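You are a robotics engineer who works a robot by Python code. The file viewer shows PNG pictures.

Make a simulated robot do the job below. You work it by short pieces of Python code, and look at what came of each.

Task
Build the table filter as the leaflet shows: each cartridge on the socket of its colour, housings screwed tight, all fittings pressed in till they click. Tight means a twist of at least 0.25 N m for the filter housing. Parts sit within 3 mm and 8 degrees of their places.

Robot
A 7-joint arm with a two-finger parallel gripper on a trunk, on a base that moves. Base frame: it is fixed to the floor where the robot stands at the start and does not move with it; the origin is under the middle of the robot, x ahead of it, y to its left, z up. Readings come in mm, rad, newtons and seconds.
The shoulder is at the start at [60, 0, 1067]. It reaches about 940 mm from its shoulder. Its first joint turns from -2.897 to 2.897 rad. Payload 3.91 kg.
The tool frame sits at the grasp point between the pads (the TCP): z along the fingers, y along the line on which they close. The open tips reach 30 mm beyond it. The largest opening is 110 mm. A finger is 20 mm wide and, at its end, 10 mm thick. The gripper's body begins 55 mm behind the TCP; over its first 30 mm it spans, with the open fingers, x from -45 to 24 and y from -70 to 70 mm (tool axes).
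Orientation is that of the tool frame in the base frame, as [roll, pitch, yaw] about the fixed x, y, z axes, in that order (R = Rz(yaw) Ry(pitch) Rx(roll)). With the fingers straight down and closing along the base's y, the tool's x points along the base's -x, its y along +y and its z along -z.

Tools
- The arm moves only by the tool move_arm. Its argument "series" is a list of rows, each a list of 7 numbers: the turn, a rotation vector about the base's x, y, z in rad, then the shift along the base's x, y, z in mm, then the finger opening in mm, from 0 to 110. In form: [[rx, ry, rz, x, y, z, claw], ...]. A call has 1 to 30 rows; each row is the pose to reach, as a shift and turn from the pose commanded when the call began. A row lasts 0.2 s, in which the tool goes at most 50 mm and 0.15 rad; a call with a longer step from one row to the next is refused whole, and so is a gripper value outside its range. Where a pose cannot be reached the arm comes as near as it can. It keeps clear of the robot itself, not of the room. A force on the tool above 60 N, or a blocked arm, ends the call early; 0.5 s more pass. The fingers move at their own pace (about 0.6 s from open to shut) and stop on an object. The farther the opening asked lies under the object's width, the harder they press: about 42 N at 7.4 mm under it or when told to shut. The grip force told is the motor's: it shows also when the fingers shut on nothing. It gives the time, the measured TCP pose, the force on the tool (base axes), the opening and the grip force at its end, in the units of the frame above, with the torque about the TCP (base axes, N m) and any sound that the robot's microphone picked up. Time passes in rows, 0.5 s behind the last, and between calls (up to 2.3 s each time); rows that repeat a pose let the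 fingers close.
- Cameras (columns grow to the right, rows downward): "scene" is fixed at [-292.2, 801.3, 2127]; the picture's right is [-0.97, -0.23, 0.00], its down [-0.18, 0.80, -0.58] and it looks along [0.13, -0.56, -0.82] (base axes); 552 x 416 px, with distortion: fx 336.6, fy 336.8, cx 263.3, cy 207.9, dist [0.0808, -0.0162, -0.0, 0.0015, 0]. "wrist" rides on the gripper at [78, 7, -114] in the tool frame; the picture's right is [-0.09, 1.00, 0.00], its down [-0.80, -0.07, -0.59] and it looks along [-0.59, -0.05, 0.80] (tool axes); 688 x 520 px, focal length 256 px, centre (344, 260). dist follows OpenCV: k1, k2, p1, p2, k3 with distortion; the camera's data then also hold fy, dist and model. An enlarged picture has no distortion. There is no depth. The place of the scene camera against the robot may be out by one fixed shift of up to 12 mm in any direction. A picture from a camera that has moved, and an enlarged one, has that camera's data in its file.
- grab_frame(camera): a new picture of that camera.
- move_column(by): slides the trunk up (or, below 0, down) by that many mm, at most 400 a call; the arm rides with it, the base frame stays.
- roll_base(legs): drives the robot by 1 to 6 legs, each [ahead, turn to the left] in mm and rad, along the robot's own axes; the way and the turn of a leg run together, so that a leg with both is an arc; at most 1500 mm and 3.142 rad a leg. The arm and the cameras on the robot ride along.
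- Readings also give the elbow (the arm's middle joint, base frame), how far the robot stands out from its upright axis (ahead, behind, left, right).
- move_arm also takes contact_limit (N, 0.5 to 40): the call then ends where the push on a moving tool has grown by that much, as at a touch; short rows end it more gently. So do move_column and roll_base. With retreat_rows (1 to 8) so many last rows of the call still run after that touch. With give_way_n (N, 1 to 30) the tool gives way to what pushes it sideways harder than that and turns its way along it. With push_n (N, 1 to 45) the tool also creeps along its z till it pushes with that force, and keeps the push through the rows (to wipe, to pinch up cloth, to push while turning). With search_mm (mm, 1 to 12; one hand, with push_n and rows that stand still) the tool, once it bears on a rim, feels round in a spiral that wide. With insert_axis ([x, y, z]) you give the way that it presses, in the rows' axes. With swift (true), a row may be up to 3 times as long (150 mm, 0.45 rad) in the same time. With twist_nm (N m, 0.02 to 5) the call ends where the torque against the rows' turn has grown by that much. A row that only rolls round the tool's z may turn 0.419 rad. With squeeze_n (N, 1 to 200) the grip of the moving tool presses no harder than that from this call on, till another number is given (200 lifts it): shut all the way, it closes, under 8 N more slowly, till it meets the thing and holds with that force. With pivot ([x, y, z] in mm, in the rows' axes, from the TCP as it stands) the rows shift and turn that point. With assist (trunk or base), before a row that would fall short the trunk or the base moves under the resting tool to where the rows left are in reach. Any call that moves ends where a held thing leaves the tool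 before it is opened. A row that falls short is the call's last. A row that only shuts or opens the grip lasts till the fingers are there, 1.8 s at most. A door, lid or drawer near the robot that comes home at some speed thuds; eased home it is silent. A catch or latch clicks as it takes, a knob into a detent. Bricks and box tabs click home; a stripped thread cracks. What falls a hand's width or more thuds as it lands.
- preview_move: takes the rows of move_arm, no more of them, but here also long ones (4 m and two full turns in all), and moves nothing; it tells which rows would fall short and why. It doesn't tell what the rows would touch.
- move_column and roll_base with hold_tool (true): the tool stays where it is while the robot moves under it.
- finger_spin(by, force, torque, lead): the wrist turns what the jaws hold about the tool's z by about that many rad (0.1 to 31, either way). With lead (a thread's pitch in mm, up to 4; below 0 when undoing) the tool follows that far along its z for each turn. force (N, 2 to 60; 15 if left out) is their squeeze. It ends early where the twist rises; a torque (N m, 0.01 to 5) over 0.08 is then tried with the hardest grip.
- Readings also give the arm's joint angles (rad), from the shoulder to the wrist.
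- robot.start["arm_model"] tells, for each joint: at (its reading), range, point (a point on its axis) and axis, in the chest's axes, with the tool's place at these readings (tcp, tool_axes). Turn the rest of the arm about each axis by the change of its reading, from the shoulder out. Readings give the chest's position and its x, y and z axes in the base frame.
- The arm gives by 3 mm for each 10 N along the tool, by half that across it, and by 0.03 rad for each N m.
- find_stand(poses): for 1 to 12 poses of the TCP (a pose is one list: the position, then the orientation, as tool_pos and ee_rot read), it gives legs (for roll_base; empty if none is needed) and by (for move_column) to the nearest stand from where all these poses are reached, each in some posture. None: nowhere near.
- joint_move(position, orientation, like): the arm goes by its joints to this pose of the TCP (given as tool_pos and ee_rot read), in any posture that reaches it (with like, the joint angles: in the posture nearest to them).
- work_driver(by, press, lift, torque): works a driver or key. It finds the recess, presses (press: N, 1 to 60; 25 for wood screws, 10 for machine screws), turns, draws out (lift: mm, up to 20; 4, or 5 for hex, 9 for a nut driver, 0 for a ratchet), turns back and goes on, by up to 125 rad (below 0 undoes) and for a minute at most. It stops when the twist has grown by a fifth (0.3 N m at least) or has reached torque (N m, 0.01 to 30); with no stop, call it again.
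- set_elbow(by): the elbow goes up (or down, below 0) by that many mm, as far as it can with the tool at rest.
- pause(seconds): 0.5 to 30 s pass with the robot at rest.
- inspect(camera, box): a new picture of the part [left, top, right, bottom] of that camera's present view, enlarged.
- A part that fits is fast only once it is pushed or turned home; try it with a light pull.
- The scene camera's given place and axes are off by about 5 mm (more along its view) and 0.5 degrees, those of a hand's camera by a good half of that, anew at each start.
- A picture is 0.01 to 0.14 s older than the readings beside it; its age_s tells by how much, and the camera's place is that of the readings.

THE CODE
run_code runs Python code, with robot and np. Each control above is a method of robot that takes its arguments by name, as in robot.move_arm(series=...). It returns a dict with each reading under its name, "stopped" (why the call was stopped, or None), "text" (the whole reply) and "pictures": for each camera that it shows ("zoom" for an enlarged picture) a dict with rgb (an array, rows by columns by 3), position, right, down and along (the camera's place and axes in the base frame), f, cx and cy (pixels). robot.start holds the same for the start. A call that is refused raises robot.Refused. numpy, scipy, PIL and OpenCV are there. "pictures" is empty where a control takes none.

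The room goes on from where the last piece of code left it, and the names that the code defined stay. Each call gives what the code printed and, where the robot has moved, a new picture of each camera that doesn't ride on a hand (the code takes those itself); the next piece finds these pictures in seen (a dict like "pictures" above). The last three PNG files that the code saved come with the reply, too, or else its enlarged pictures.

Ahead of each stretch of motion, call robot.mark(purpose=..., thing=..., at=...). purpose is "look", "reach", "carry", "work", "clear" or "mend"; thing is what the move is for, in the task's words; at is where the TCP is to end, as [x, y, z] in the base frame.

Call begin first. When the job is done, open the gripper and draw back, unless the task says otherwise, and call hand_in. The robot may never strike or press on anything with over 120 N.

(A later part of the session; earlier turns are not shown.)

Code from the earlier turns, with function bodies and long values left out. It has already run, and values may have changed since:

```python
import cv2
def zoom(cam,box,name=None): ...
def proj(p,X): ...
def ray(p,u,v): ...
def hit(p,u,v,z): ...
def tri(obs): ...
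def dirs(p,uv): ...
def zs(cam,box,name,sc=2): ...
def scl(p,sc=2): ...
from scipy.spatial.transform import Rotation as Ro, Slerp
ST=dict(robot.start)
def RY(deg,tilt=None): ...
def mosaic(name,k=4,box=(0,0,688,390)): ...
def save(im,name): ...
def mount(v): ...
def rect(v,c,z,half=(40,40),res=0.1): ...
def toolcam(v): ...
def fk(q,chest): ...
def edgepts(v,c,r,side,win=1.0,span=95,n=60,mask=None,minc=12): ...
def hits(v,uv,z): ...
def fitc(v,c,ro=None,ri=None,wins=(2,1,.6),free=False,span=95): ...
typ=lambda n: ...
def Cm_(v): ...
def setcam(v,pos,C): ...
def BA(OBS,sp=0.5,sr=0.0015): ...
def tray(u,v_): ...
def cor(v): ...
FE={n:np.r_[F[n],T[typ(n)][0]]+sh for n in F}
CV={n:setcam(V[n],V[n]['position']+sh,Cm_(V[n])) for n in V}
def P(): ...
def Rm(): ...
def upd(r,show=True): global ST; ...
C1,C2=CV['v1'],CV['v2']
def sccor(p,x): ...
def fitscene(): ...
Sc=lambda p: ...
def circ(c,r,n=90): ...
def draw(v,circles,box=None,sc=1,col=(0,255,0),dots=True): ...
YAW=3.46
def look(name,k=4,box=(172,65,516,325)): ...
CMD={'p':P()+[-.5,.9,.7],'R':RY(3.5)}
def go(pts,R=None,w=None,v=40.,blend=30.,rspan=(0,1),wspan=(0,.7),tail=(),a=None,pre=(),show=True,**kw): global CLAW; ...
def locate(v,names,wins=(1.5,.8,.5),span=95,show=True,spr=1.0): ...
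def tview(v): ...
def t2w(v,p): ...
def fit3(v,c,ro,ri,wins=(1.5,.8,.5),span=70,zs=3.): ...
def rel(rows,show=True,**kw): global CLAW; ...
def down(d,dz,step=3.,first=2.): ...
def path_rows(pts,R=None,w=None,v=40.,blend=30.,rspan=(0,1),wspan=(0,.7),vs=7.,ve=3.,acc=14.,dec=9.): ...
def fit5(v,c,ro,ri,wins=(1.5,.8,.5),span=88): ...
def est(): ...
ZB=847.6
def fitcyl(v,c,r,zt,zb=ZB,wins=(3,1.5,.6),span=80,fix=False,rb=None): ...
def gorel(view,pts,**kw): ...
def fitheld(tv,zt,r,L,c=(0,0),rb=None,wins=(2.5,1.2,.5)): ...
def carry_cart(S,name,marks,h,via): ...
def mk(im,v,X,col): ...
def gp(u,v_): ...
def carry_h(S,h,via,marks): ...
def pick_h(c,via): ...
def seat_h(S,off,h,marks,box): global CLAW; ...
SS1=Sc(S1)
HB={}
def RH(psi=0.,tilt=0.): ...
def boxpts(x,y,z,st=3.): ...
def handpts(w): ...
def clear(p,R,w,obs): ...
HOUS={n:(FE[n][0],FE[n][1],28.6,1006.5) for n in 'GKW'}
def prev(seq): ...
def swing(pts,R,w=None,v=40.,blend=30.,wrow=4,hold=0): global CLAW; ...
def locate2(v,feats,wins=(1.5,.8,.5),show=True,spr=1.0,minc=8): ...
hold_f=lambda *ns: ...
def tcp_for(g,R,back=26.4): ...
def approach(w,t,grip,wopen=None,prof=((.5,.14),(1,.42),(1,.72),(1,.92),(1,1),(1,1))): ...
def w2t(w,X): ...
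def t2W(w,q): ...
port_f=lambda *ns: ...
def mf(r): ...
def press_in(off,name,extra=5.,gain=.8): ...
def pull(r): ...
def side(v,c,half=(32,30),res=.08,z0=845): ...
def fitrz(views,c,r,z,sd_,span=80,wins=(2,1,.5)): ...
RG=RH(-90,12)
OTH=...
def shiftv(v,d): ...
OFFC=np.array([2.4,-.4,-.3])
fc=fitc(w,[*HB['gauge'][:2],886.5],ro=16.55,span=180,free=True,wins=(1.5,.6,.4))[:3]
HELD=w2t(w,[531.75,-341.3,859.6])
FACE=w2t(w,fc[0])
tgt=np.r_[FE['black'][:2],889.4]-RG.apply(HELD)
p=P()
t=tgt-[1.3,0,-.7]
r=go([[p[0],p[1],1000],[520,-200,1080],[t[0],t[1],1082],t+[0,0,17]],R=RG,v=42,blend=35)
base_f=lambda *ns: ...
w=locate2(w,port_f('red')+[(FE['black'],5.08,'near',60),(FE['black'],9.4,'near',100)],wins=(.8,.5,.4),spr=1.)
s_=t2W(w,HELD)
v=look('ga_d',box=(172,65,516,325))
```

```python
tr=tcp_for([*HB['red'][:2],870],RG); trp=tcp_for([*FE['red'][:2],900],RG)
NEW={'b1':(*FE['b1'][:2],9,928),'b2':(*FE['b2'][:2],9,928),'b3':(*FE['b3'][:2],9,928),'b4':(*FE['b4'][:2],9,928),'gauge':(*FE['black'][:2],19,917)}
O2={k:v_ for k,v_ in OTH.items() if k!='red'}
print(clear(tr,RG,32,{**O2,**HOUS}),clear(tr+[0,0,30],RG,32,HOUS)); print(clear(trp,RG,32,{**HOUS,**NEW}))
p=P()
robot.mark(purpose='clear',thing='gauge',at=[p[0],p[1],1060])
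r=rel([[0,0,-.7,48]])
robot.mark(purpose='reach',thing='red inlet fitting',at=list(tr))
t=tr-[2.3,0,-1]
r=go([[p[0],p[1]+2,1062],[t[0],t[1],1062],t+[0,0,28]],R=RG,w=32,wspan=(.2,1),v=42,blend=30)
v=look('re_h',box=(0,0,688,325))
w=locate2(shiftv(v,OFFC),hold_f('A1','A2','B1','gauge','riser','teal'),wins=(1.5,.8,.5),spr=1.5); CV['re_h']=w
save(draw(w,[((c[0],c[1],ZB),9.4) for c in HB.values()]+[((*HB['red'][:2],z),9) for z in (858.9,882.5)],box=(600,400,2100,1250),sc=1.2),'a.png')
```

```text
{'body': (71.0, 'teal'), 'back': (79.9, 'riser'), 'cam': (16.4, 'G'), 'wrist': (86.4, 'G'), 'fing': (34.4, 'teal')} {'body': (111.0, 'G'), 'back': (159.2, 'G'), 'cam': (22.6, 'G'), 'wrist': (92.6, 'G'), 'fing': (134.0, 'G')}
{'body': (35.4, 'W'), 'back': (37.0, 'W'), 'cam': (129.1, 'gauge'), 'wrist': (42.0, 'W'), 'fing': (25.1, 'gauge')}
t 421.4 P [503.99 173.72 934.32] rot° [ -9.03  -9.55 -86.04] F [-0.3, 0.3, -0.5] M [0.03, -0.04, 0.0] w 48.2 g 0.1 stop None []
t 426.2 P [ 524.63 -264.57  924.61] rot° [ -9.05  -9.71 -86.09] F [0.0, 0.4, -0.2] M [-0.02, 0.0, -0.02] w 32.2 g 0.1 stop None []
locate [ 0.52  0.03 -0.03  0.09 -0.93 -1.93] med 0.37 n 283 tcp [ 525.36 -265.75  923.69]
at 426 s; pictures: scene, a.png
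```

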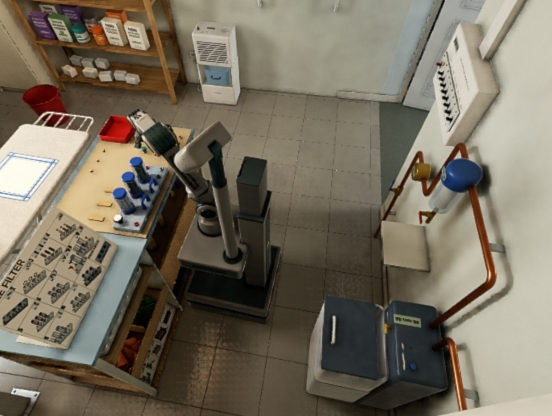

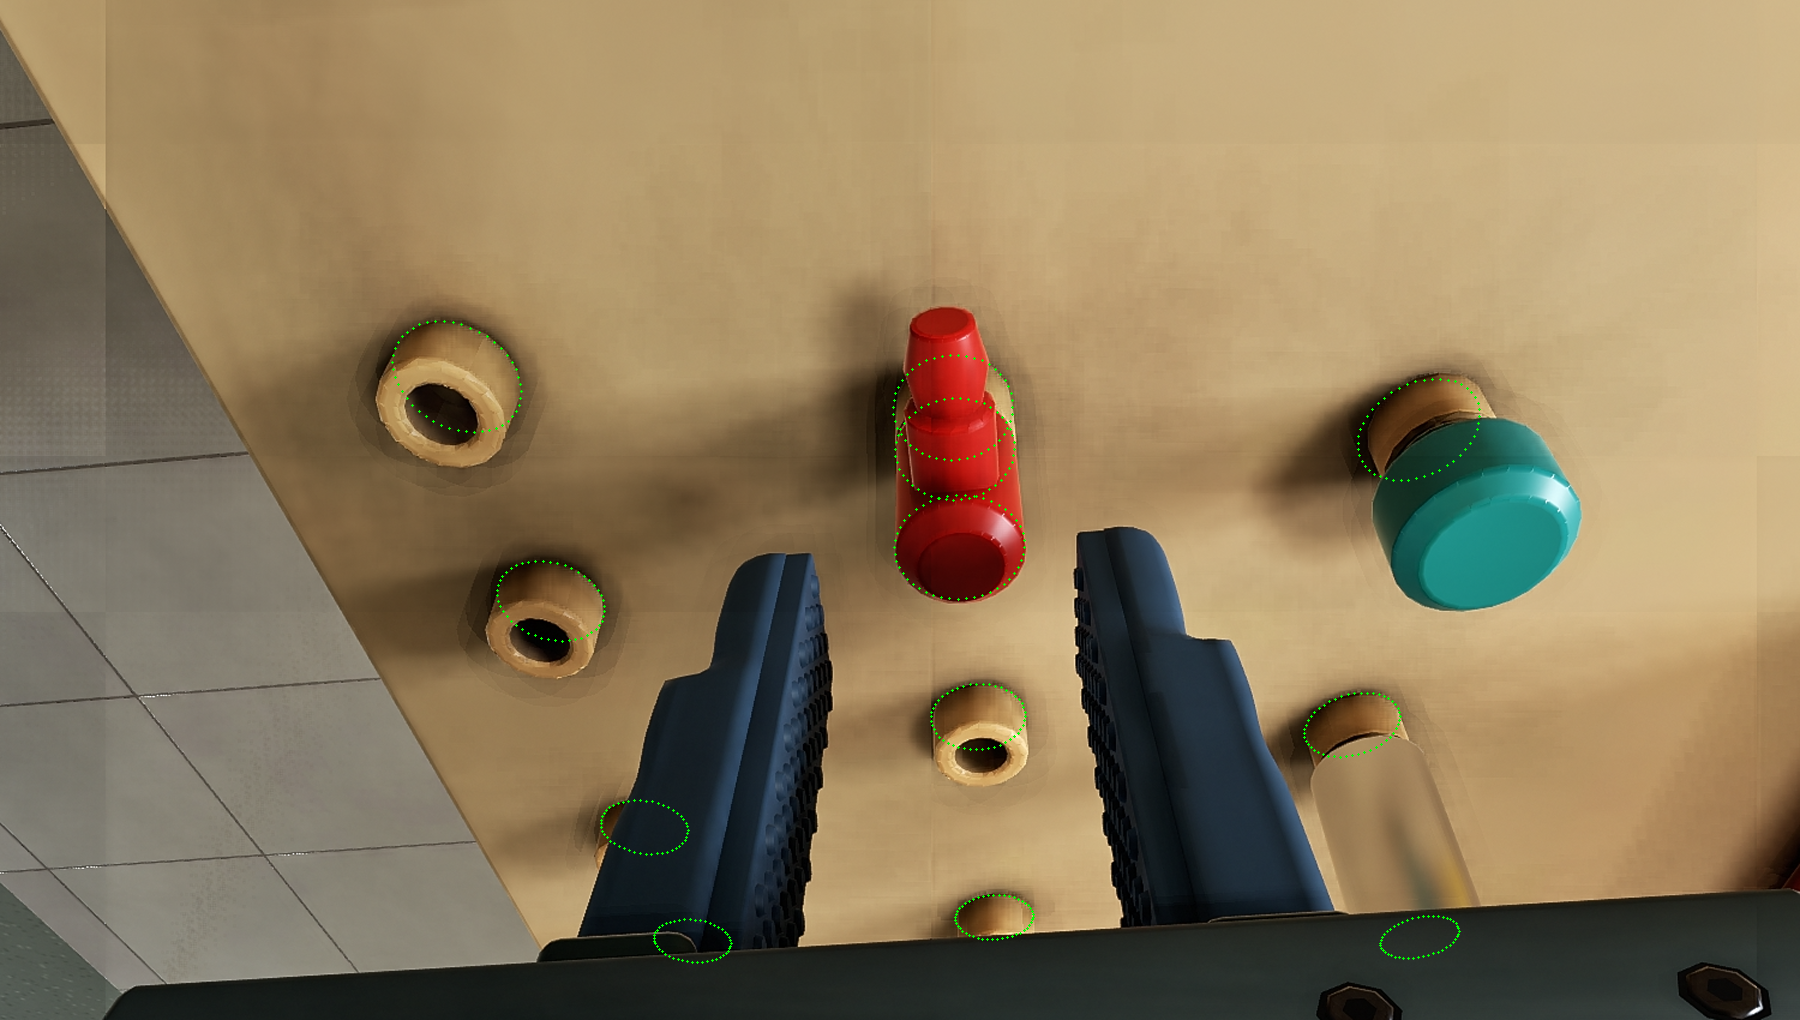

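```python
print(fitc(w,HB['teal'],ri=9.4,span=75)[:3],fitc(CV['ga_h'],HB['teal'],ri=9.4,span=45)[:3],fitc(C2,HB['teal'],ri=9.4,span=75)[:3])
HB['teal']=fitc(w,HB['teal'],ri=9.4,span=75)[0]
wpre=w
r=approach(w,tr,40)
v=look('re_g',box=(0,0,688,325))
w=locate2(shiftv(v,OFFC),hold_f('A1','A2','gauge','riser','teal'),wins=(1.5,.8,.5),spr=1.5)
im=np.hstack([rect(q,HB['red']+[0,12,0],882.5,(16,26),.05) for q in (wpre,w)])
for k in (0,1040):
    cv2.circle(im,(k+520+240,320),180,(0,255,0),1)
save(im,'a.png')
save(draw(w,[((c[0],c[1],ZB),9.4) for c in HB.values()]+[((*HB['red'][:2],z),9) for z in (858.9,882.5)],box=(1150,650,1650,1150),sc=2.2),'b.png')
```

```text
(array([ 603.3 , -276.91,  847.6 ]), 1, np.float64(0.08717222303590688)) (array([ 603.29, -276.88,  847.6 ]), 1, np.float64(0.09379568425704043)) (array([ 602.71, -277.42,  847.6 ]), 1, np.float64(0.10767022275282923))
shift [  1.76   0.63 -28.01]
t 428.0 P [ 526.77 -264.27  896.4 ] rot° [ -9.15  -9.71 -86.12] F [-0.8, -0.3, -0.2] M [-0.02, 0.02, -0.02] w 16.5 g 41.7 stop None ['mean force: [-0.2, -0.33, -0.14]']
locate [-0.27 -0.44 -1.07  0.08 -1.31 -0.97] med 0.32 n 256 tcp [ 527.33 -265.52  894.86]
at 428 s; pictures: scene, b.png
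```

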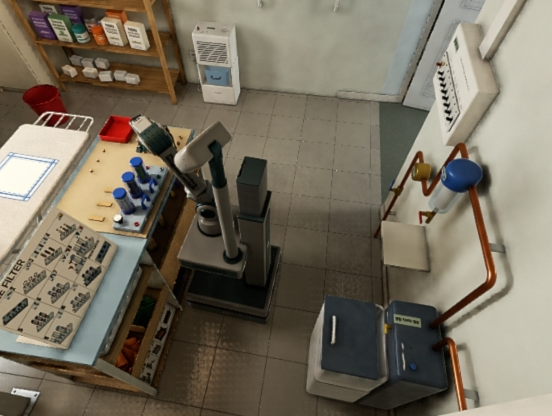

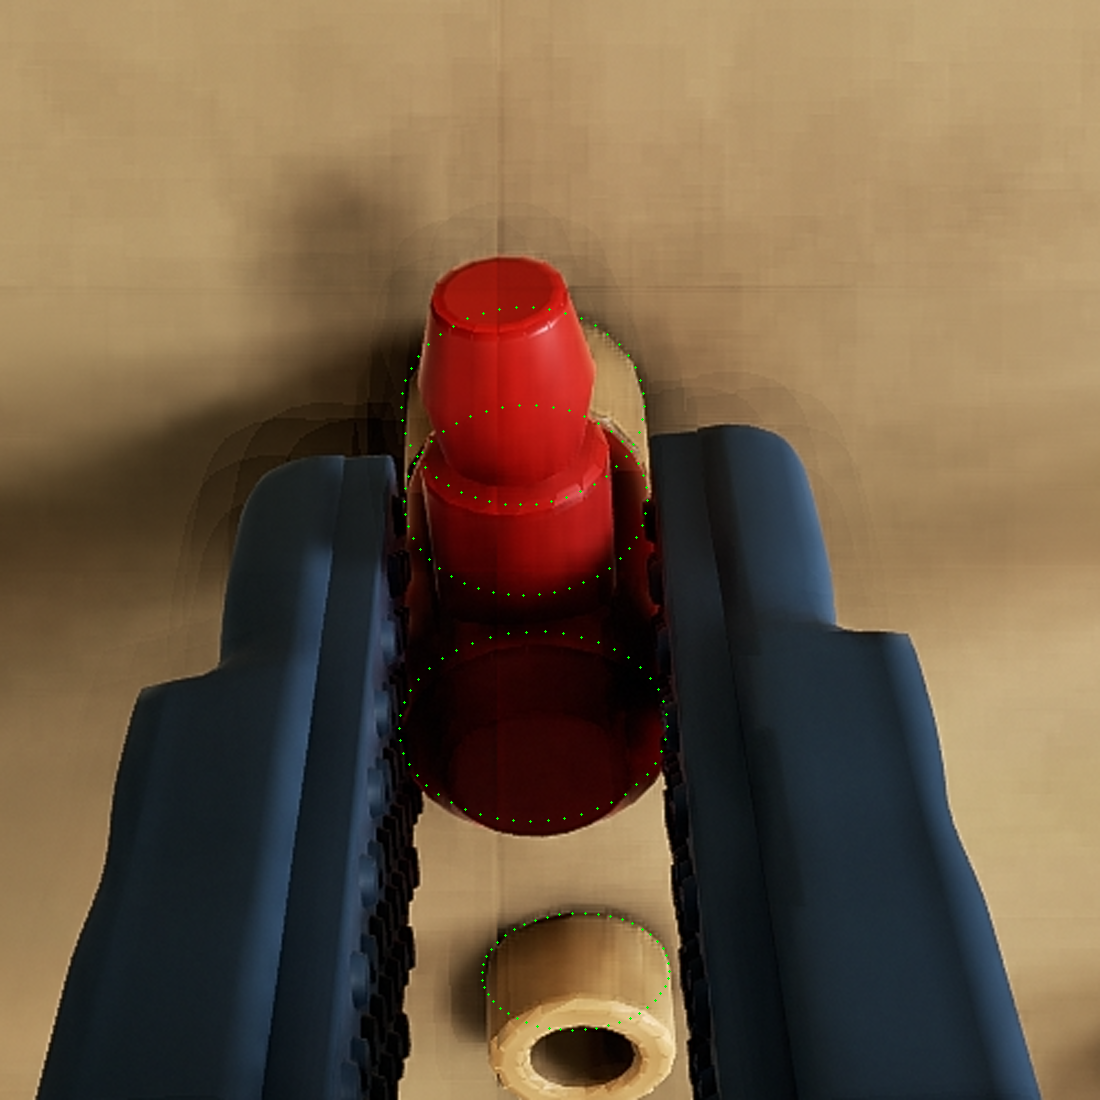

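```python
tip=hit(w,1150+500/2.2,650+296/2.2,877); print('nozzle yaw',np.degrees(np.arctan2(-(tip[0]-HB['red'][0]),tip[1]-HB['red'][1])),tip)
HELD=w2t(w,[HB['red'][0]+.2,HB['red'][1]-.3,858.9])
SEAT=889.6
tgt=np.r_[FE['red'][:2],SEAT]-RG.apply(HELD); print(tgt)
robot.mark(purpose='carry',thing='red inlet fitting',at=list(tgt))
p=P(); t=tgt-[.6,0,-.7]
pts=[[p[0],p[1],1068],[t[0],t[1],1068],t+[0,0,16]]
print(prev([(q,RG) for q in pts]))
r=go(pts,R=RG,v=42,blend=35); print(r['joint angles'],CMD['p'])
v=look('re_p',box=(0,0,688,325))
base_f=lambda *ns:[(FE[n]*[1,1,0]+[0,0,878.5],9.4,'near',85) for n in ns]
w=locate2(shiftv(v,OFFC*.5),base_f('red','black')+[(FE['red'],9.4,'near',100),([*FE['black'][:2],SEAT+886.5-858.9],16.55,'far',180)],wins=(2,1,.5),spr=1.5)
s_=t2W(w,HELD); print(s_-[*FE['red'][:2],SEAT])
save(draw(w,[(FE[n],r_) for n in ('red',) for r_ in (9.4,5.08)]+[(FE[n]*[1,1,0]+[0,0,878.5],9.4) for n in ('red','black')]+[(s_,9),([*FE['black'][:2],SEAT+886.5-858.9],16.55)],box=(1200,650,2000,1150),sc=2.2),'a.png')
```

```text
nozzle yaw 2.588438587014994 [ 526.1  -240.64  877.  ]
[430.44 168.84 925.57]
every row is in reach
t 432.9 P [429.84 169.91 942.29] rot° [ -9.2   -9.69 -86.12] F [-0.1, 0.1, 0.1] M [-0.01, 0.03, -0.05] w 16.5 g 41.8 stop None []
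[-0.775, -0.024, -0.124, 2.126, -0.194, 1.168, 2.251] [429.79 168.78 942.28]
locate [ 0.76 -0.47 -0.78 -0.5   0.83  1.52] med 0.34 n 184 tcp [430.41 168.77 941.27]
[-0.05 -0.12 15.71]
at 433 s; pictures: scene, a.png
```

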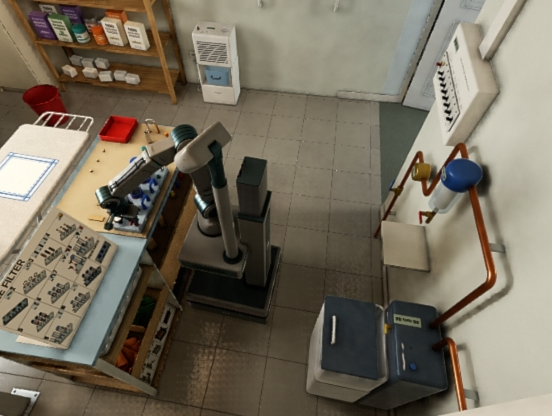

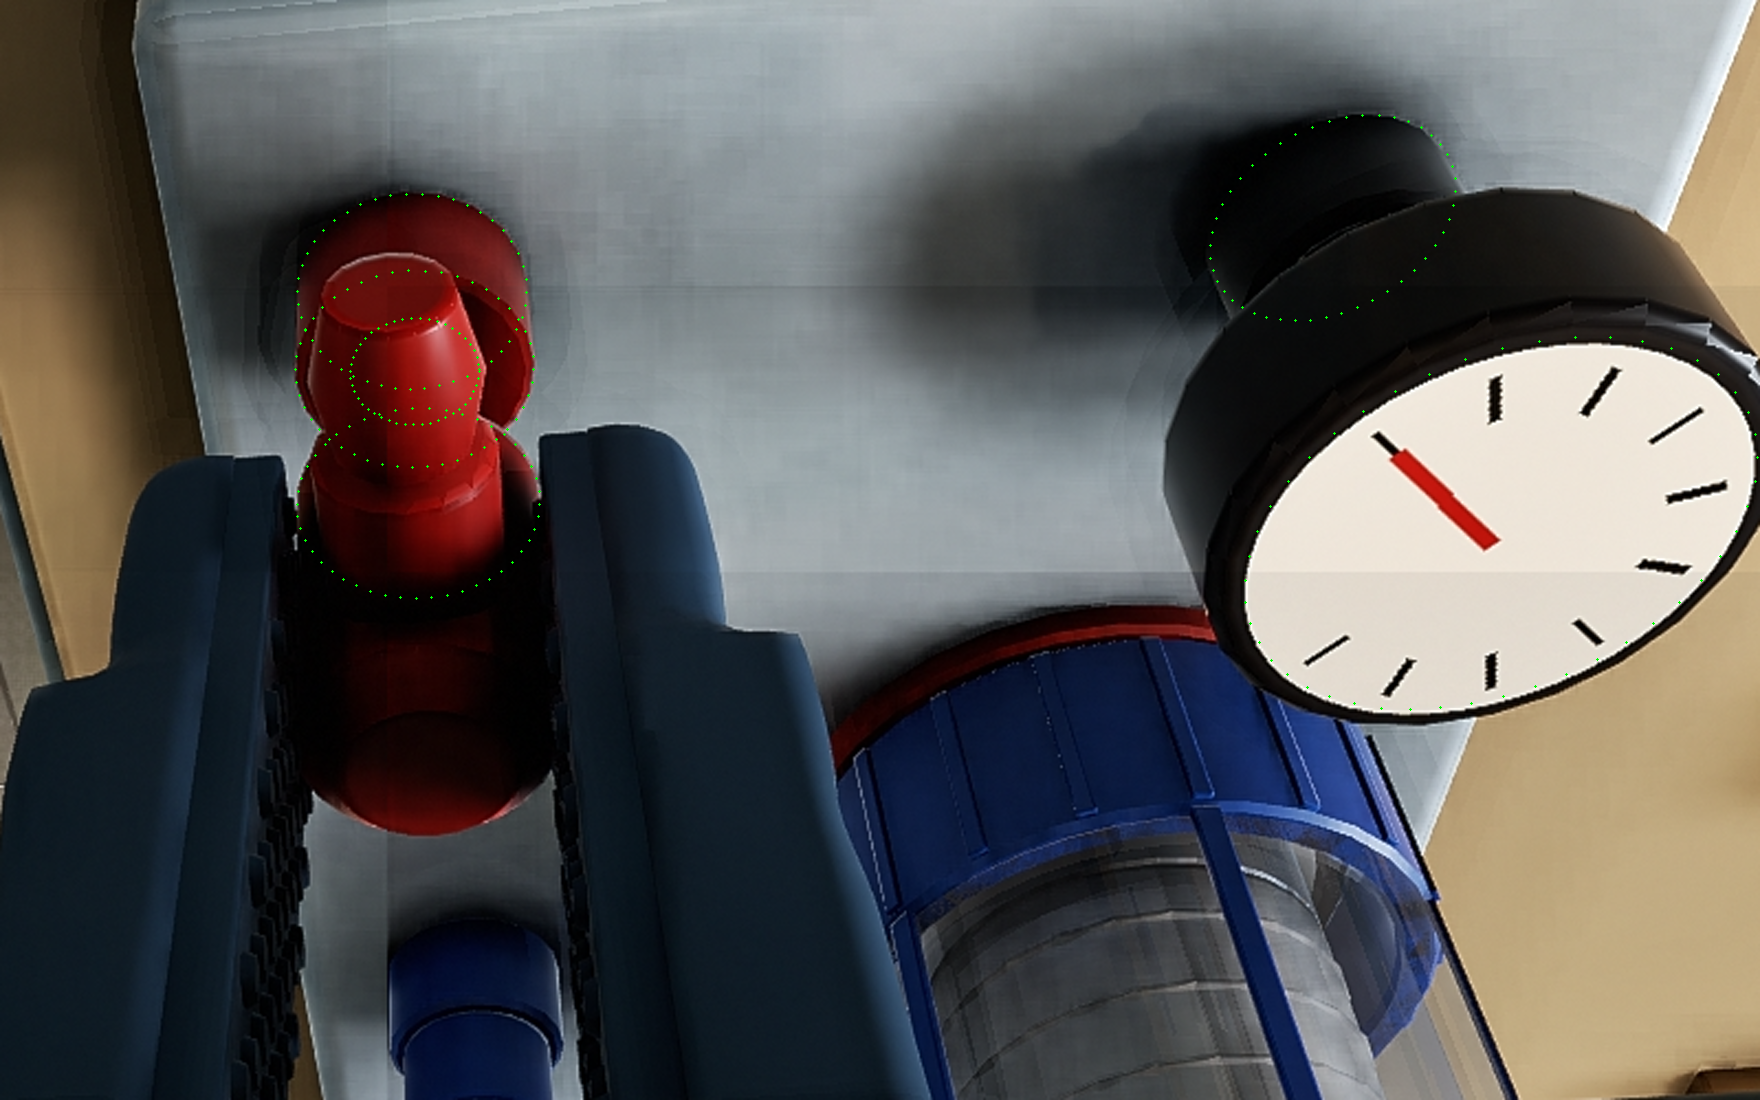

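```python
gz=SEAT+886.5-858.9
a_=hit(w,1200+1492/2.2,650+543/2.2,gz); b_=hit(w,1200+1374/2.2,650+434/2.2,gz); print('needle, from left towards front',np.degrees(np.arctan2(-(b_-a_)[0],(b_-a_)[1]))-YAW, a_-FE['black'])
press_in([0,0,15.7],'red inlet fitting')
v=look('re_d',box=(172,65,516,325)); save(v['rgb'][300:1000,300:1100],'a.png')
```

```text
needle, from left towards front 45.20845013651644 [-0.01 -0.45 28.16]
t 434.7 P [429.76 168.46 925.73] rot° [ -9.13  -9.71 -86.17] F [-0.8, -0.1, 15.1] M [-0.08, 0.04, 0.03] w 16.5 g 42.1 stop None ['heard: snap']
SNAP
t 435.8 P [429.78 168.3  926.41] rot° [ -9.02  -9.6  -86.14] F [-0.8, 2.0, -3.0] M [0.1, -0.03, -0.03] w 16.5 g 42.1 stop None ['mean force: [-0.33, 2.82, -2.72]']
pull [-0.33  2.82 -2.72] moved [ 0.02 -0.16  0.68]
at 436 s; pictures: scene, a.png
```

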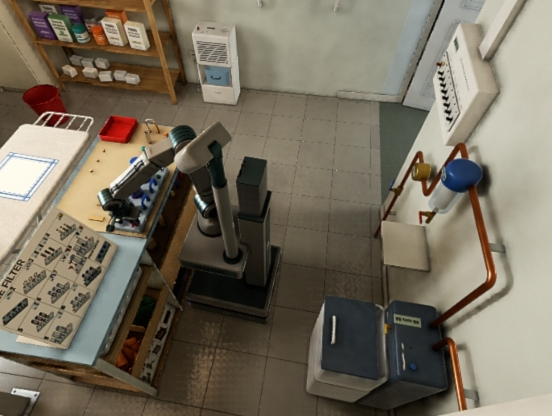

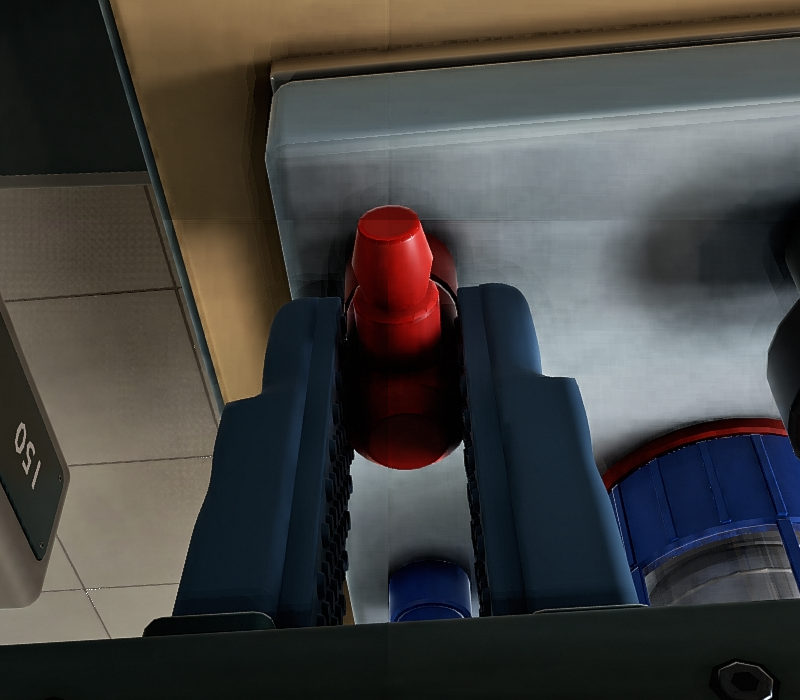

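```python
ex=np.array([np.cos(np.radians(YAW)),np.sin(np.radians(YAW)),0]); ey=np.array([-ex[1],ex[0],0])
def onplane(v,u,v_,c,n=ey):
    d=ray(v,u,v_); X=v['position']+d*((np.array(c)-v['position'])@n)/(d@n); return np.array([(X-c)@ex,X[2]])
print(tri([(SS1,440,207),(C1,470,1020.6)]))
c=HB['spout']
for q in [(358,285),(345,262),(325,200),(322,165),(345,149),(380,150),(415,163),(432,188),(440,207)]: print(q,onplane(SS1,*q,c))
def planeimg(v,c,u=(-65,25),z=(845,965),res=.12):
    U=np.arange(*u,res); Z=np.arange(z[1],z[0],-res)
    Gd=c*[1,1,0]+U[None,:,None]*ex+Z[:,None,None]*np.array([0,0,1.])
    uv=(proj(v,Gd)-.5).astype(np.float32); im=cv2.remap(v['rgb'],uv[...,0],uv[...,1],cv2.INTER_CUBIC)
    for zz in range(850,z[1],10): cv2.line(im,(0,int((z[1]-zz)/res)),(im.shape[1],int((z[1]-zz)/res)),(0,255,0),1); cv2.putText(im,str(zz),(2,int((z[1]-zz)/res)-3),0,.5,(0,255,0))
    for uu in range(-60,u[1],10): cv2.line(im,(int((uu-u[0])/res),0),(int((uu-u[0])/res),im.shape[0]),(0,255,0) if uu else (255,0,0),1)
    return im
save(np.hstack([planeimg(C1,c),planeimg(SS1,c)]),'a.png')
```

```text
(array([ 610.65, -447.58,  891.35]), [array([-0.1, -0.7]), array([ 0.3, -0.5])])
(358, 285) [ -1.58 867.23]
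(345, 262) [  0.25 878.1 ]
(325, 200) [ -0.92 907.69]
(322, 165) [ -4.86 924.5 ]
(345, 149) [-16.29 933.37]
(380, 150) [-29.96 934.73]
(415, 163) [-41.95 930.37]
(432, 188) [-45.24 919.28]
(440, 207) [-45.81 910.51]
at 436 s; pictures: a.png
```

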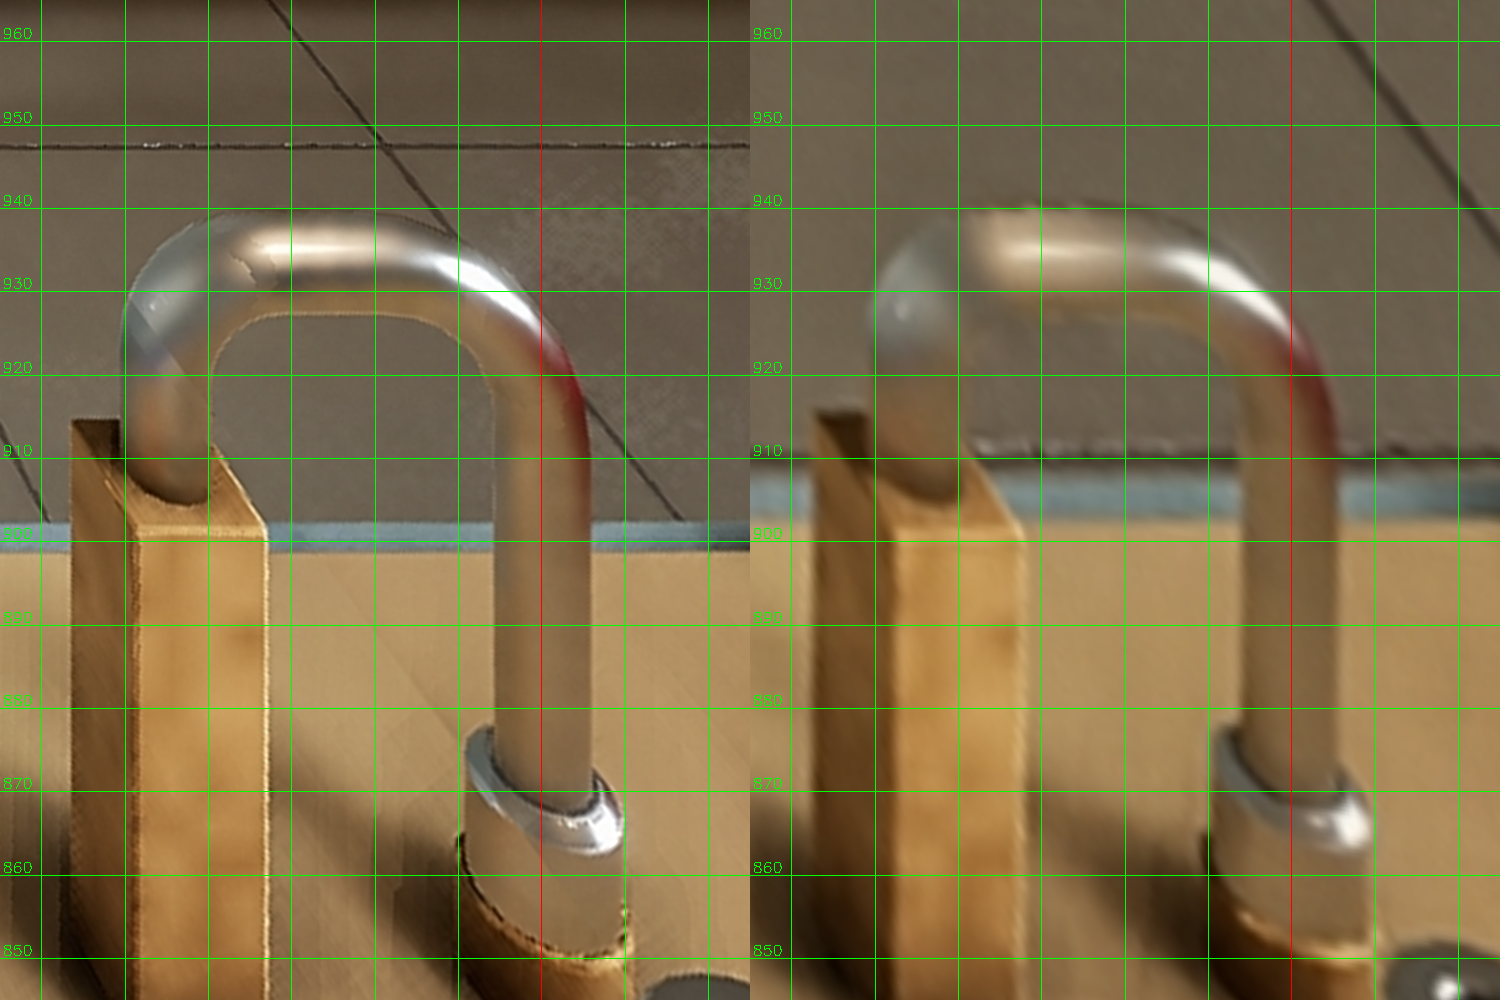

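```python
SP={f'sp{u}':(*(HB['spout']+u*ex)[:2],5.5,z) for u,z in ((0,925),(-5,933),(-12,938),(-20,939),(-28,939),(-35,939),(-41,935),(-45,930))}
SP['block']=(*(HB['spout']-45*ex)[:2],11,909); SP['riser']=(607.3,-346.8,11,921)
NEW['red']=(*FE['red'][:2],9,917)
for psi,tl in ((90,12),(75,12),(60,15),(50,18)):
    R=RH(psi,tl); a_=tcp_for([*HB['orange'][:2],868],R); b_=tcp_for([*FE['orange'][:2],898.7],R)
    print(psi,tl,min(clear(a_,R,30,SP).values()),min(clear(b_,R,30,HOUS).values()))
RT=RH(0,15); tt=tcp_for([*HB['teal'][:2],869],RT); ttp=tcp_for([*FE['teal'][:2],899.7],RT)
print(clear(tt,RT,38,SP),clear(ttp,RT,34,{**HOUS,**NEW}))
p=P()
print(prev([([p[0],p[1],1055],RG),([tt[0],tt[1],1050],RT),(tt,RT),([tt[0],tt[1],985],RT),([500,-190,985],RT),([ttp[0],ttp[1]-40,985],RT),(ttp+[0,0,40],RT),(ttp,RT)]))
robot.mark(purpose='clear',thing='red inlet fitting',at=[p[0],p[1],1055])
r=rel([[0,0,-.7,38]])
robot.mark(purpose='reach',thing='teal fitting',at=list(tt))
r=swing([[p[0],p[1]+2,1062],[tt[0],tt[1],1058],tt+[0,0,28]],RT,hold=2,blend=30)
v=look('te_h',box=(0,0,688,325))
w=locate2(v,hold_f('teal','red','gauge','riser'),wins=(2,1,.5),spr=1.5); CV['te_h']=w
save(draw(w,[((c[0],c[1],ZB),9.4) for c in HB.values()]+[((*HB['teal'][:2],z),13) for z in (865.5,875.5)],box=(300,100,1900,1250),sc=1),'a.png')
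```

```text
90 12 (10.1, 'sp-41') (15.1, 'G')
75 12 (14.4, 'sp-41') (12.2, 'G')
60 15 (19.2, 'sp-41') (15.9, 'G')
50 18 (25.0, 'block') (17.0, 'G')
{'body': (28.2, 'riser'), 'back': (55.4, 'riser'), 'cam': (116.8, 'riser'), 'wrist': (78.7, 'riser'), 'fing': (25.0, 'riser')} {'body': (33.5, 'G'), 'back': (15.0, 'G'), 'cam': (121.2, 'b4'), 'wrist': (40.0, 'G'), 'fing': (3.9, 'b4')}
every row is in reach
t 436.4 P [429.14 168.67 927.84] rot° [ -9.03  -9.61 -86.19] F [0.0, -0.5, 0.2] M [-0.01, 0.03, 0.01] w 38.5 g 0.0 stop None []
t 441.5 P [ 596.93 -278.46  920.58] rot° [  0.28 -14.95   3.45] F [-0.2, -0.2, -0.8] M [0.04, 0.01, -0.02] w 38.5 g 0.1 stop None []
locate [-1.21  0.36 -0.5   0.38 -0.01 -0.01] med 0.34 n 223 tcp [ 596.12 -278.35  919.55]
at 441 s; pictures: scene, a.png
```

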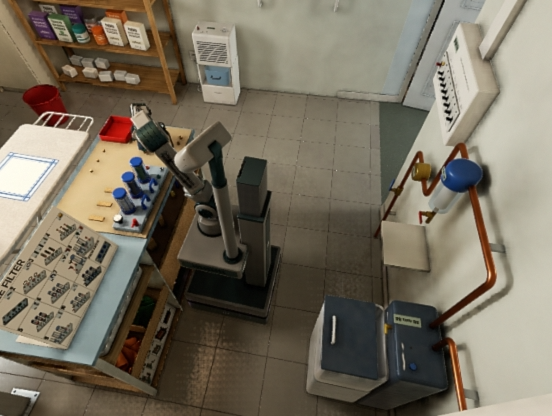

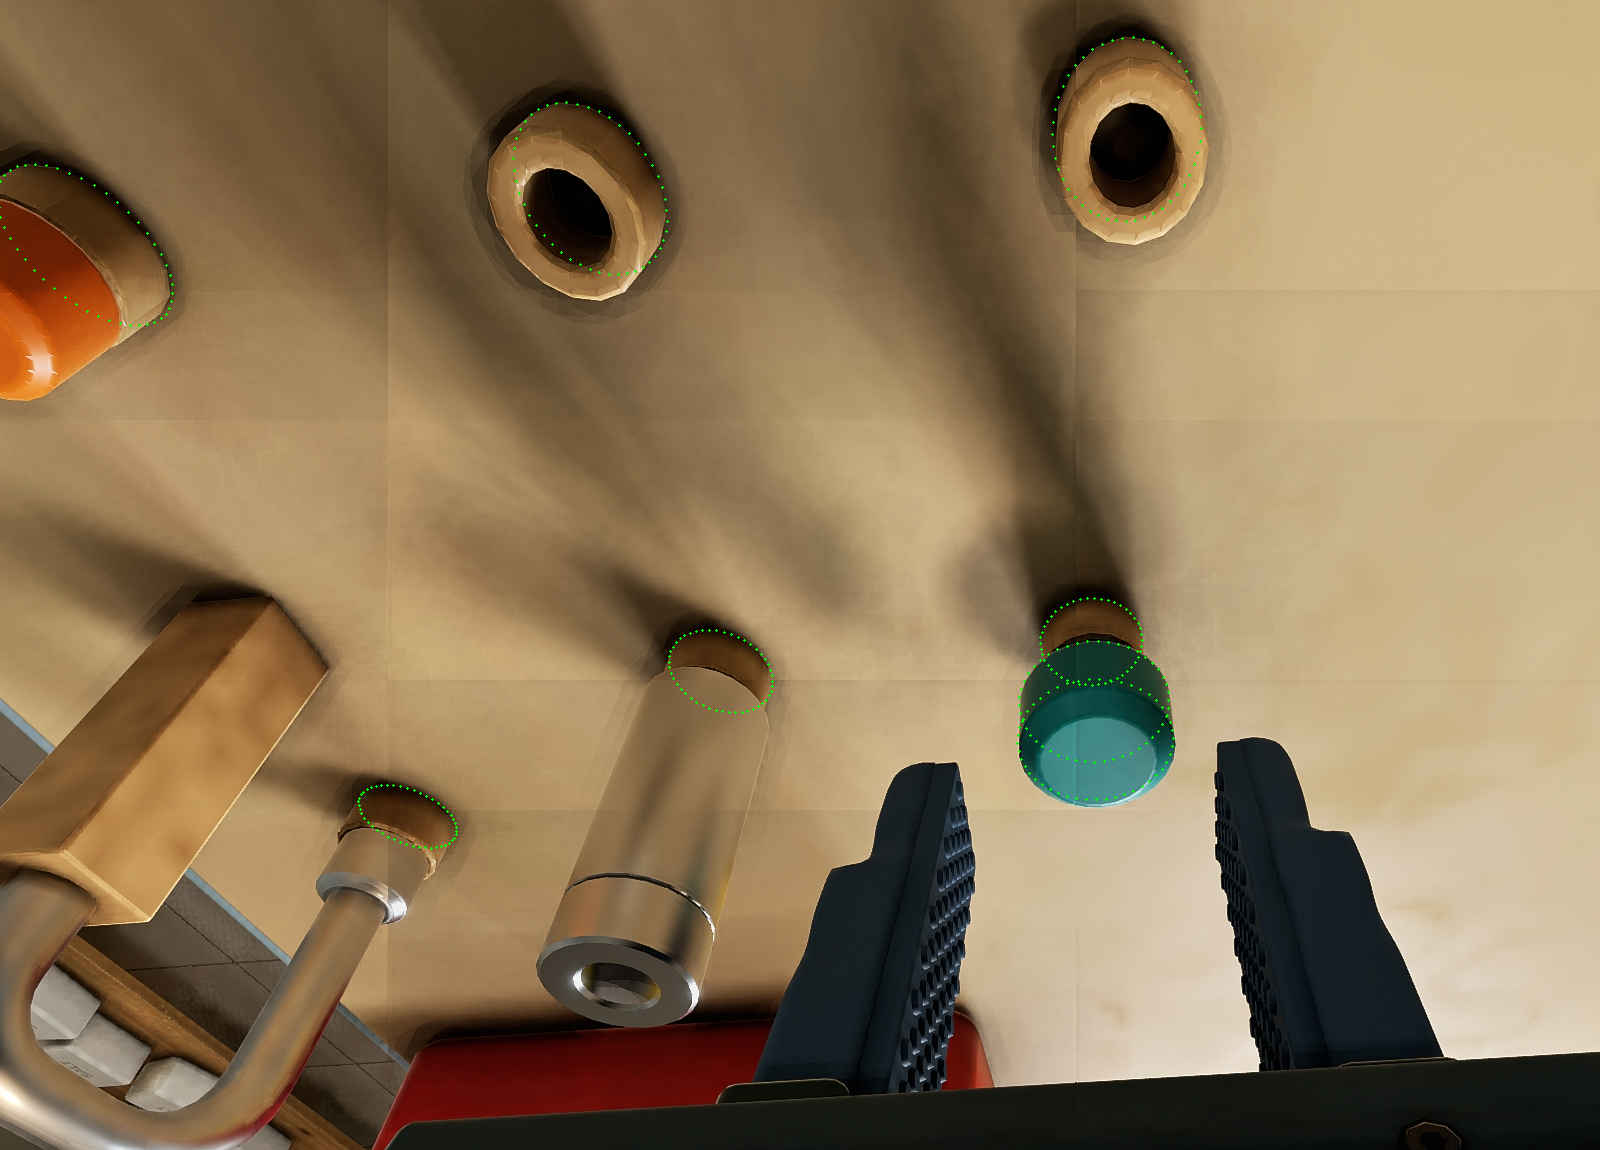

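```python
r=approach(w,tt,40)
v=look('te_g',box=(0,0,688,325))
w=locate2(v,hold_f('teal','red','gauge','riser'),wins=(2,1,.5),spr=1.5)
fb=fitc(w,[*HB['teal'][:2],865.5],ri=13,span=60,wins=(1,.6,.4))[:3]; print(fb,HB['teal'])
save(draw(w,[((c[0],c[1],ZB),9.4) for c in HB.values()]+[((*HB['teal'][:2],z),13) for z in (865.5,875.5)],box=(1200,700,1600,1100),sc=2),'b.png')
assert 23<ST['width']<27
cxy=(fb[0][:2]+HB['teal'][:2])/2
HELD=w2t(w,[*cxy,858.9])
tgt=np.r_[FE['teal'][:2],SEAT]-RT.apply(HELD); print(tgt)
robot.mark(purpose='carry',thing='teal fitting',at=list(tgt))
p=P(); t=tgt+[0,0,.7]
r=go([[p[0],p[1],975],[460,-190,990],[t[0],t[1],985],t+[0,0,16]],R=RT,v=40,blend=25); print(r['joint angles'],CMD['p'])
v=look('te_p',k=6,box=(172,87,516,303))
w=locate2(v,port_f('grey')+[(FE['teal'],5.08,'near',70),(FE['teal'],9.4,'near',120)]+base_f('teal','b4','grey'),wins=(2,1,.5),spr=1.5)
s_=t2W(w,HELD); print(s_-[*FE['teal'][:2],SEAT], fitc(w,s_-[0,0,10],ri=4.5,span=55,wins=(.8,.5))[:3])
save(draw(w,[(FE[n],r_) for n in ('teal','grey') for r_ in (9.4,5.08)]+[(FE[n]*[1,1,0]+[0,0,878.5],9.4) for n in ('teal','b4','grey')]+[(s_-[0,0,10],4.5),(s_+[0,0,6.6],13)],box=(500,450,1550,1100),sc=1.6),'a.png')
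```

```text
shift [ -0.32   0.98 -25.23]
t 443.2 P [ 596.38 -276.3   895.57] rot° [  0.36 -14.96   3.44] F [0.3, -0.3, -0.7] M [-0.03, 0.02, -0.01] w 24.6 g 42.2 stop None ['mean force: [-0.39, -0.21, -0.01]']
locate [-0.06 -1.33  1.14  0.17 -0.16 -0.73] med 0.3 n 216 tcp [ 596.15 -277.17  895.67]
(array([ 603.36, -276.81,  865.5 ]), 1, np.float64(0.061575630418895244)) [ 603.3  -276.91  847.6 ]
[ 440.17 -111.6   926.37]
t 446.5 P [ 439.82 -112.77  942.64] rot° [  0.33 -14.88   3.42] F [-0.3, 0.0, 0.2] M [0.02, 0.0, 0.0] w 24.6 g 42.1 stop None []
[-0.264, -0.314, -0.585, 2.349, -0.108, 0.815, -0.311] [ 440.03 -111.61  943.3 ]
locate [ 1.21  2.25  0.6  -0.09 -0.01  0.87] med 0.14 n 382 tcp [ 440.84 -111.15  942.33]
[ 0.59  0.36 15.95] (array([ 447.61, -110.85,  895.55]), 1, np.float64(0.02734688187001666))
at 446 s; pictures: scene, b.png, a.png
```

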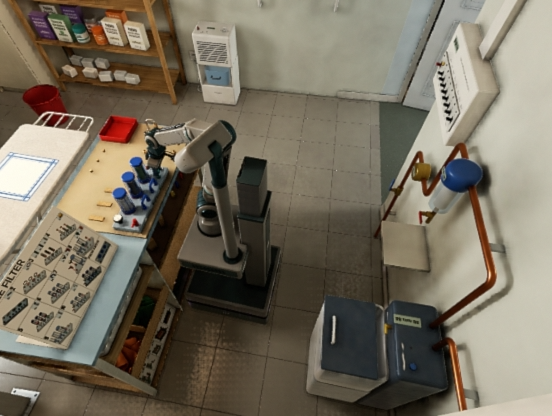

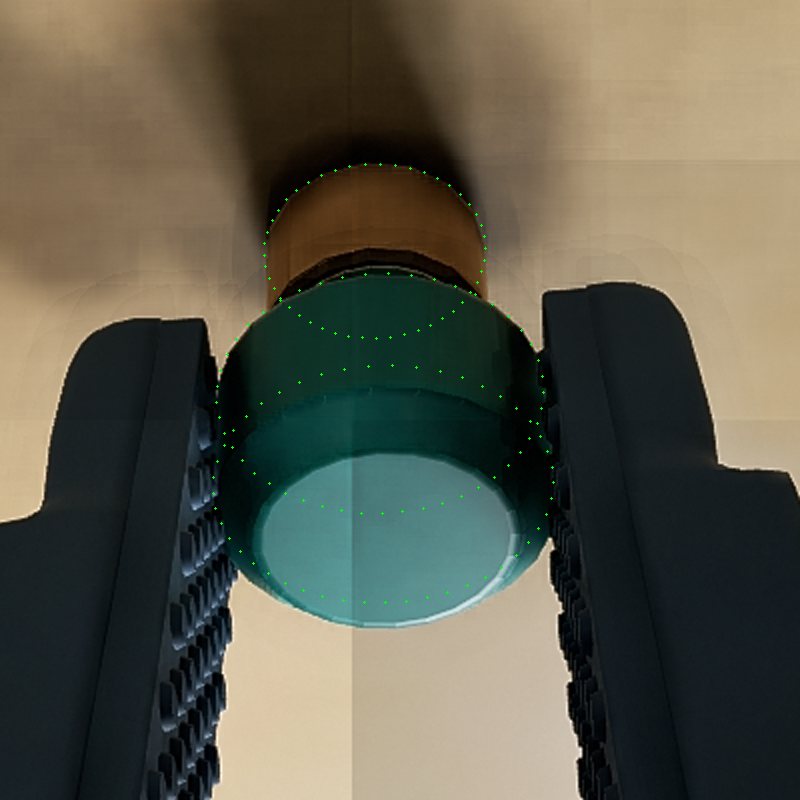

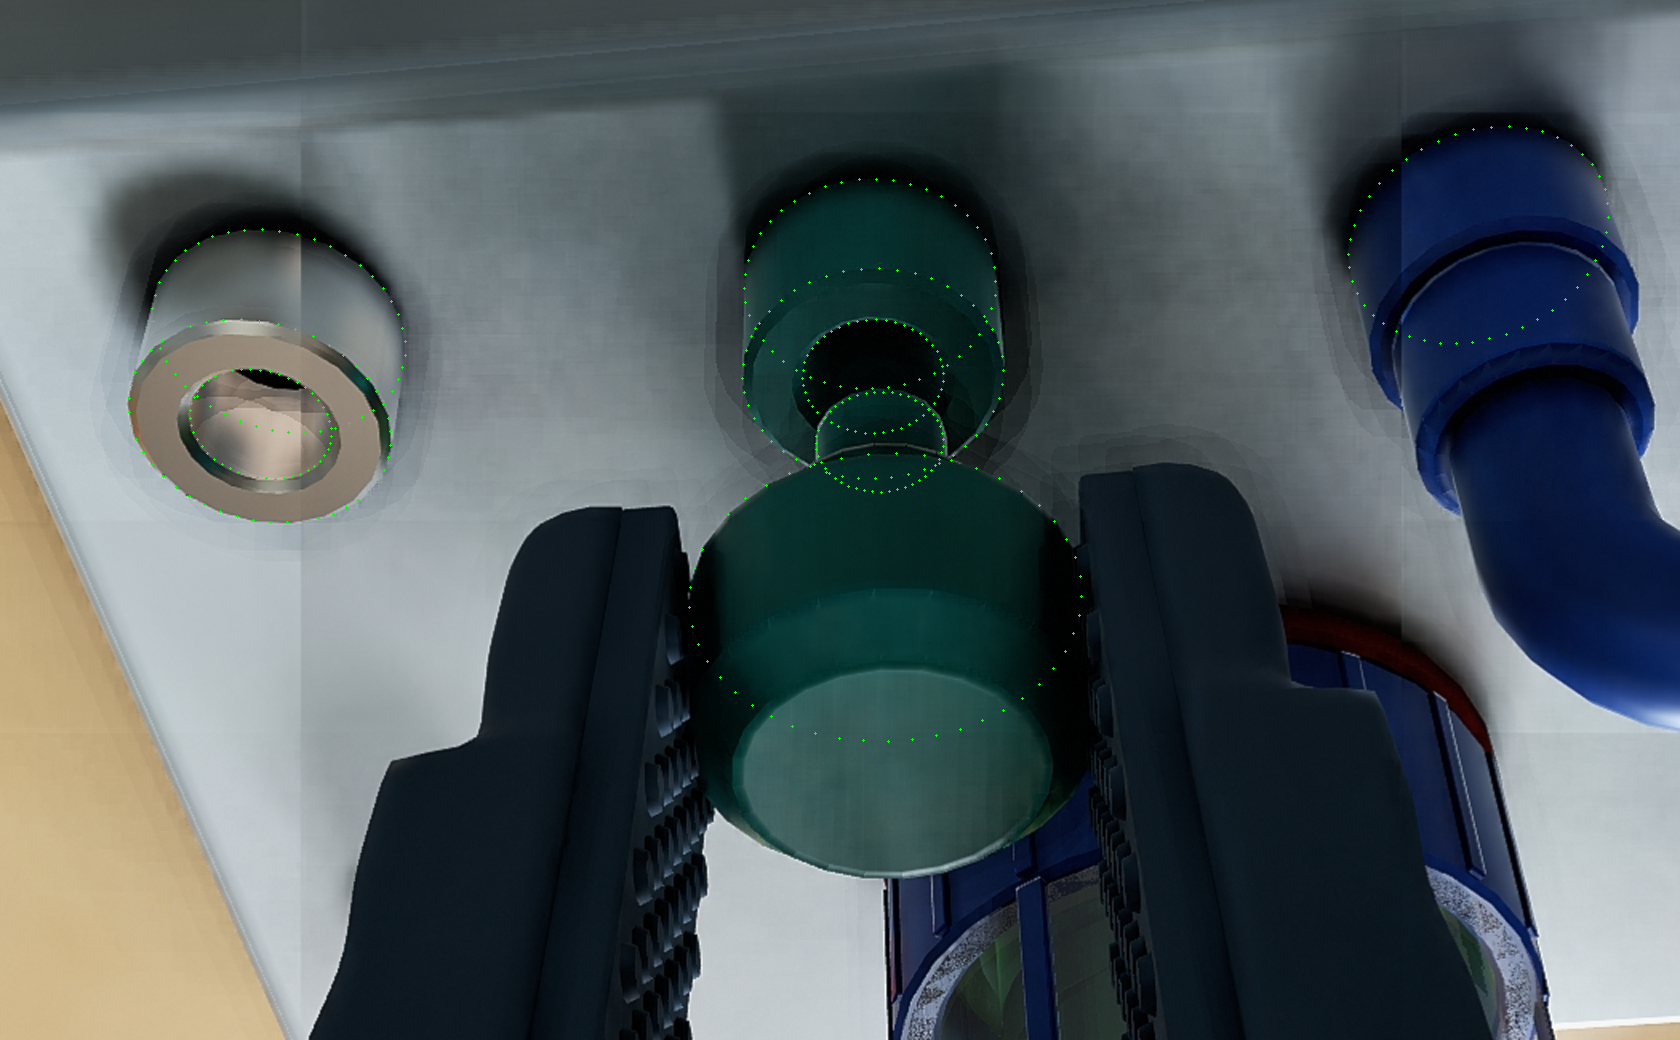

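```python
press_in([.4,.4,15.9],'teal fitting')
v=look('te_d',box=(172,65,516,325)); save(v['rgb'][300:1000,300:1100],'a.png')
```

```text
t 448.4 P [ 441.05 -112.92  926.73] rot° [  0.31 -15.08   3.43] F [1.6, 0.7, 11.0] M [0.03, 0.06, 0.02] w 24.6 g 42.5 stop None ['heard: snap']
SNAP
t 449.5 P [ 441.21 -112.65  926.93] rot° [  0.34 -15.09   3.47] F [3.2, 0.8, -1.9] M [0.01, -0.07, 0.01] w 24.6 g 42.1 stop None ['mean force: [3.04, 0.45, -2.3]']
pull [ 3.04  0.45 -2.3 ] moved [0.17 0.27 0.2 ]
at 450 s; pictures: scene, a.png
```

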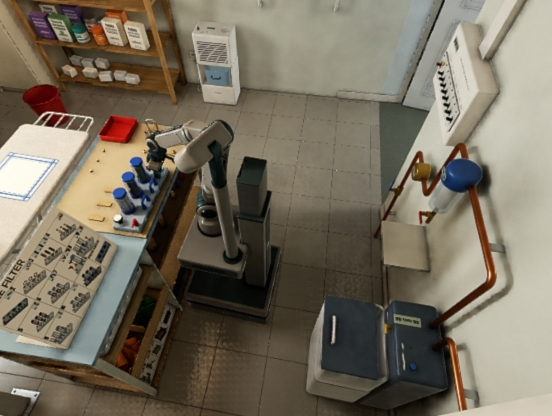

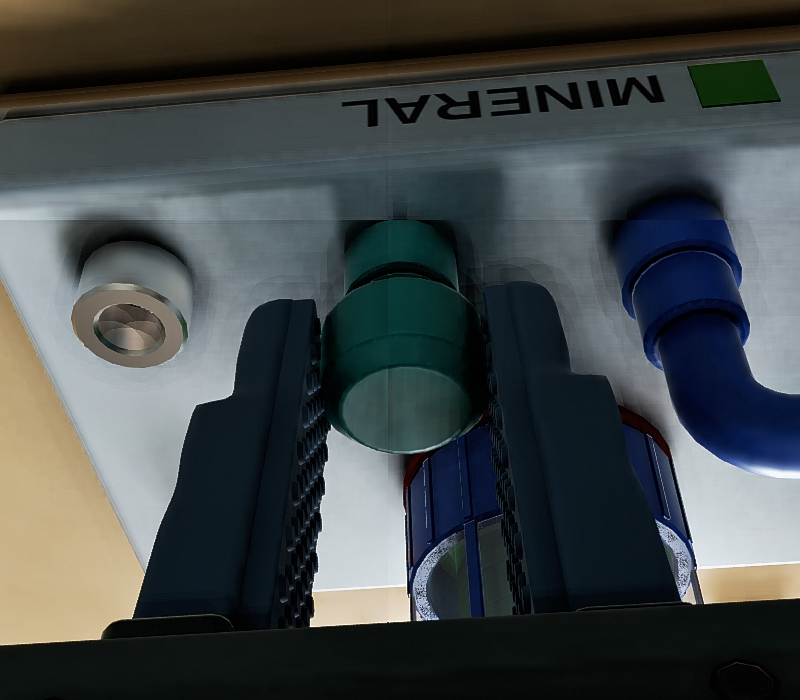

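```python
RO=RH(60,15); to=tcp_for([*HB['orange'][:2],867.5],RO); top_=tcp_for([*FE['orange'][:2],898.2],RO)
NEW['teal']=(*FE['teal'][:2],13,911)
def sweep(pts,R1,w_,obs,hold=0,blend=30):
    rows,_=path_rows(pts,None,None,20,blend); n=len(rows); rv=(R1*Rm().inv()).as_rotvec()
    return min((min(clear(P()+q[3:6],Ro.from_rotvec(rv*np.clip((i-hold)/(n-hold-2),0,1))*Rm(),w_,obs).values()),i) for i,q in enumerate(rows))
p=P(); pts=[[p[0]-2,p[1],995],[470,-260,995],[to[0],to[1],985],to+[0,0,26]]
print(sweep(pts,RO,33,{**HOUS,**SP},hold=3))
print(prev([(pts[0],RT),(pts[2],RO),(to,RO),(pts[2],RO),([top_[0],top_[1]-20,975],RO),(top_,RO)]))
robot.mark(purpose='clear',thing='teal fitting',at=pts[0])
r=rel([[0,0,-.7,33]])
robot.mark(purpose='reach',thing='orange fitting',at=list(to))
r=swing(pts,RO,hold=3,blend=30)
v=look('or_h',box=(0,0,688,325))
w=locate2(v,hold_f('orange','red','gauge','riser','B2','spout'),wins=(3,1.5,.8,.5),spr=2); CV['or_h']=w; print(w['tcp']-v['tcp'],w['tcp']-P())
save(draw(w,[((c[0],c[1],ZB),9.4) for c in HB.values()]+[((*HB['orange'][:2],z),9) for z in (858.9,873.5)],box=(400,300,2300,1250),sc=1),'a.png')
```

```text
((14.3, 'G'), 0)
every row is in reach
t 450.1 P [ 439.4  -113.06  926.3 ] rot° [  0.28 -15.03   3.46] F [0.2, 0.9, 0.4] M [0.01, 0.01, -0.04] w 33.3 g 0.0 stop None []
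t 453.8 P [ 533.62 -418.88  918.34] rot° [  8.68 -13.47  63.03] F [-0.5, -0.6, -0.5] M [0.01, 0.01, 0.0] w 33.3 g 0.1 stop None []
locate [ 0.2  -0.67  0.28 -0.3   0.14 -0.43] med 0.49 n 166 tcp [ 534.82 -418.91  918.48]
[ 0.22 -0.72  0.25] [ 1.21 -0.04  0.14]
at 454 s; pictures: scene, a.png
```

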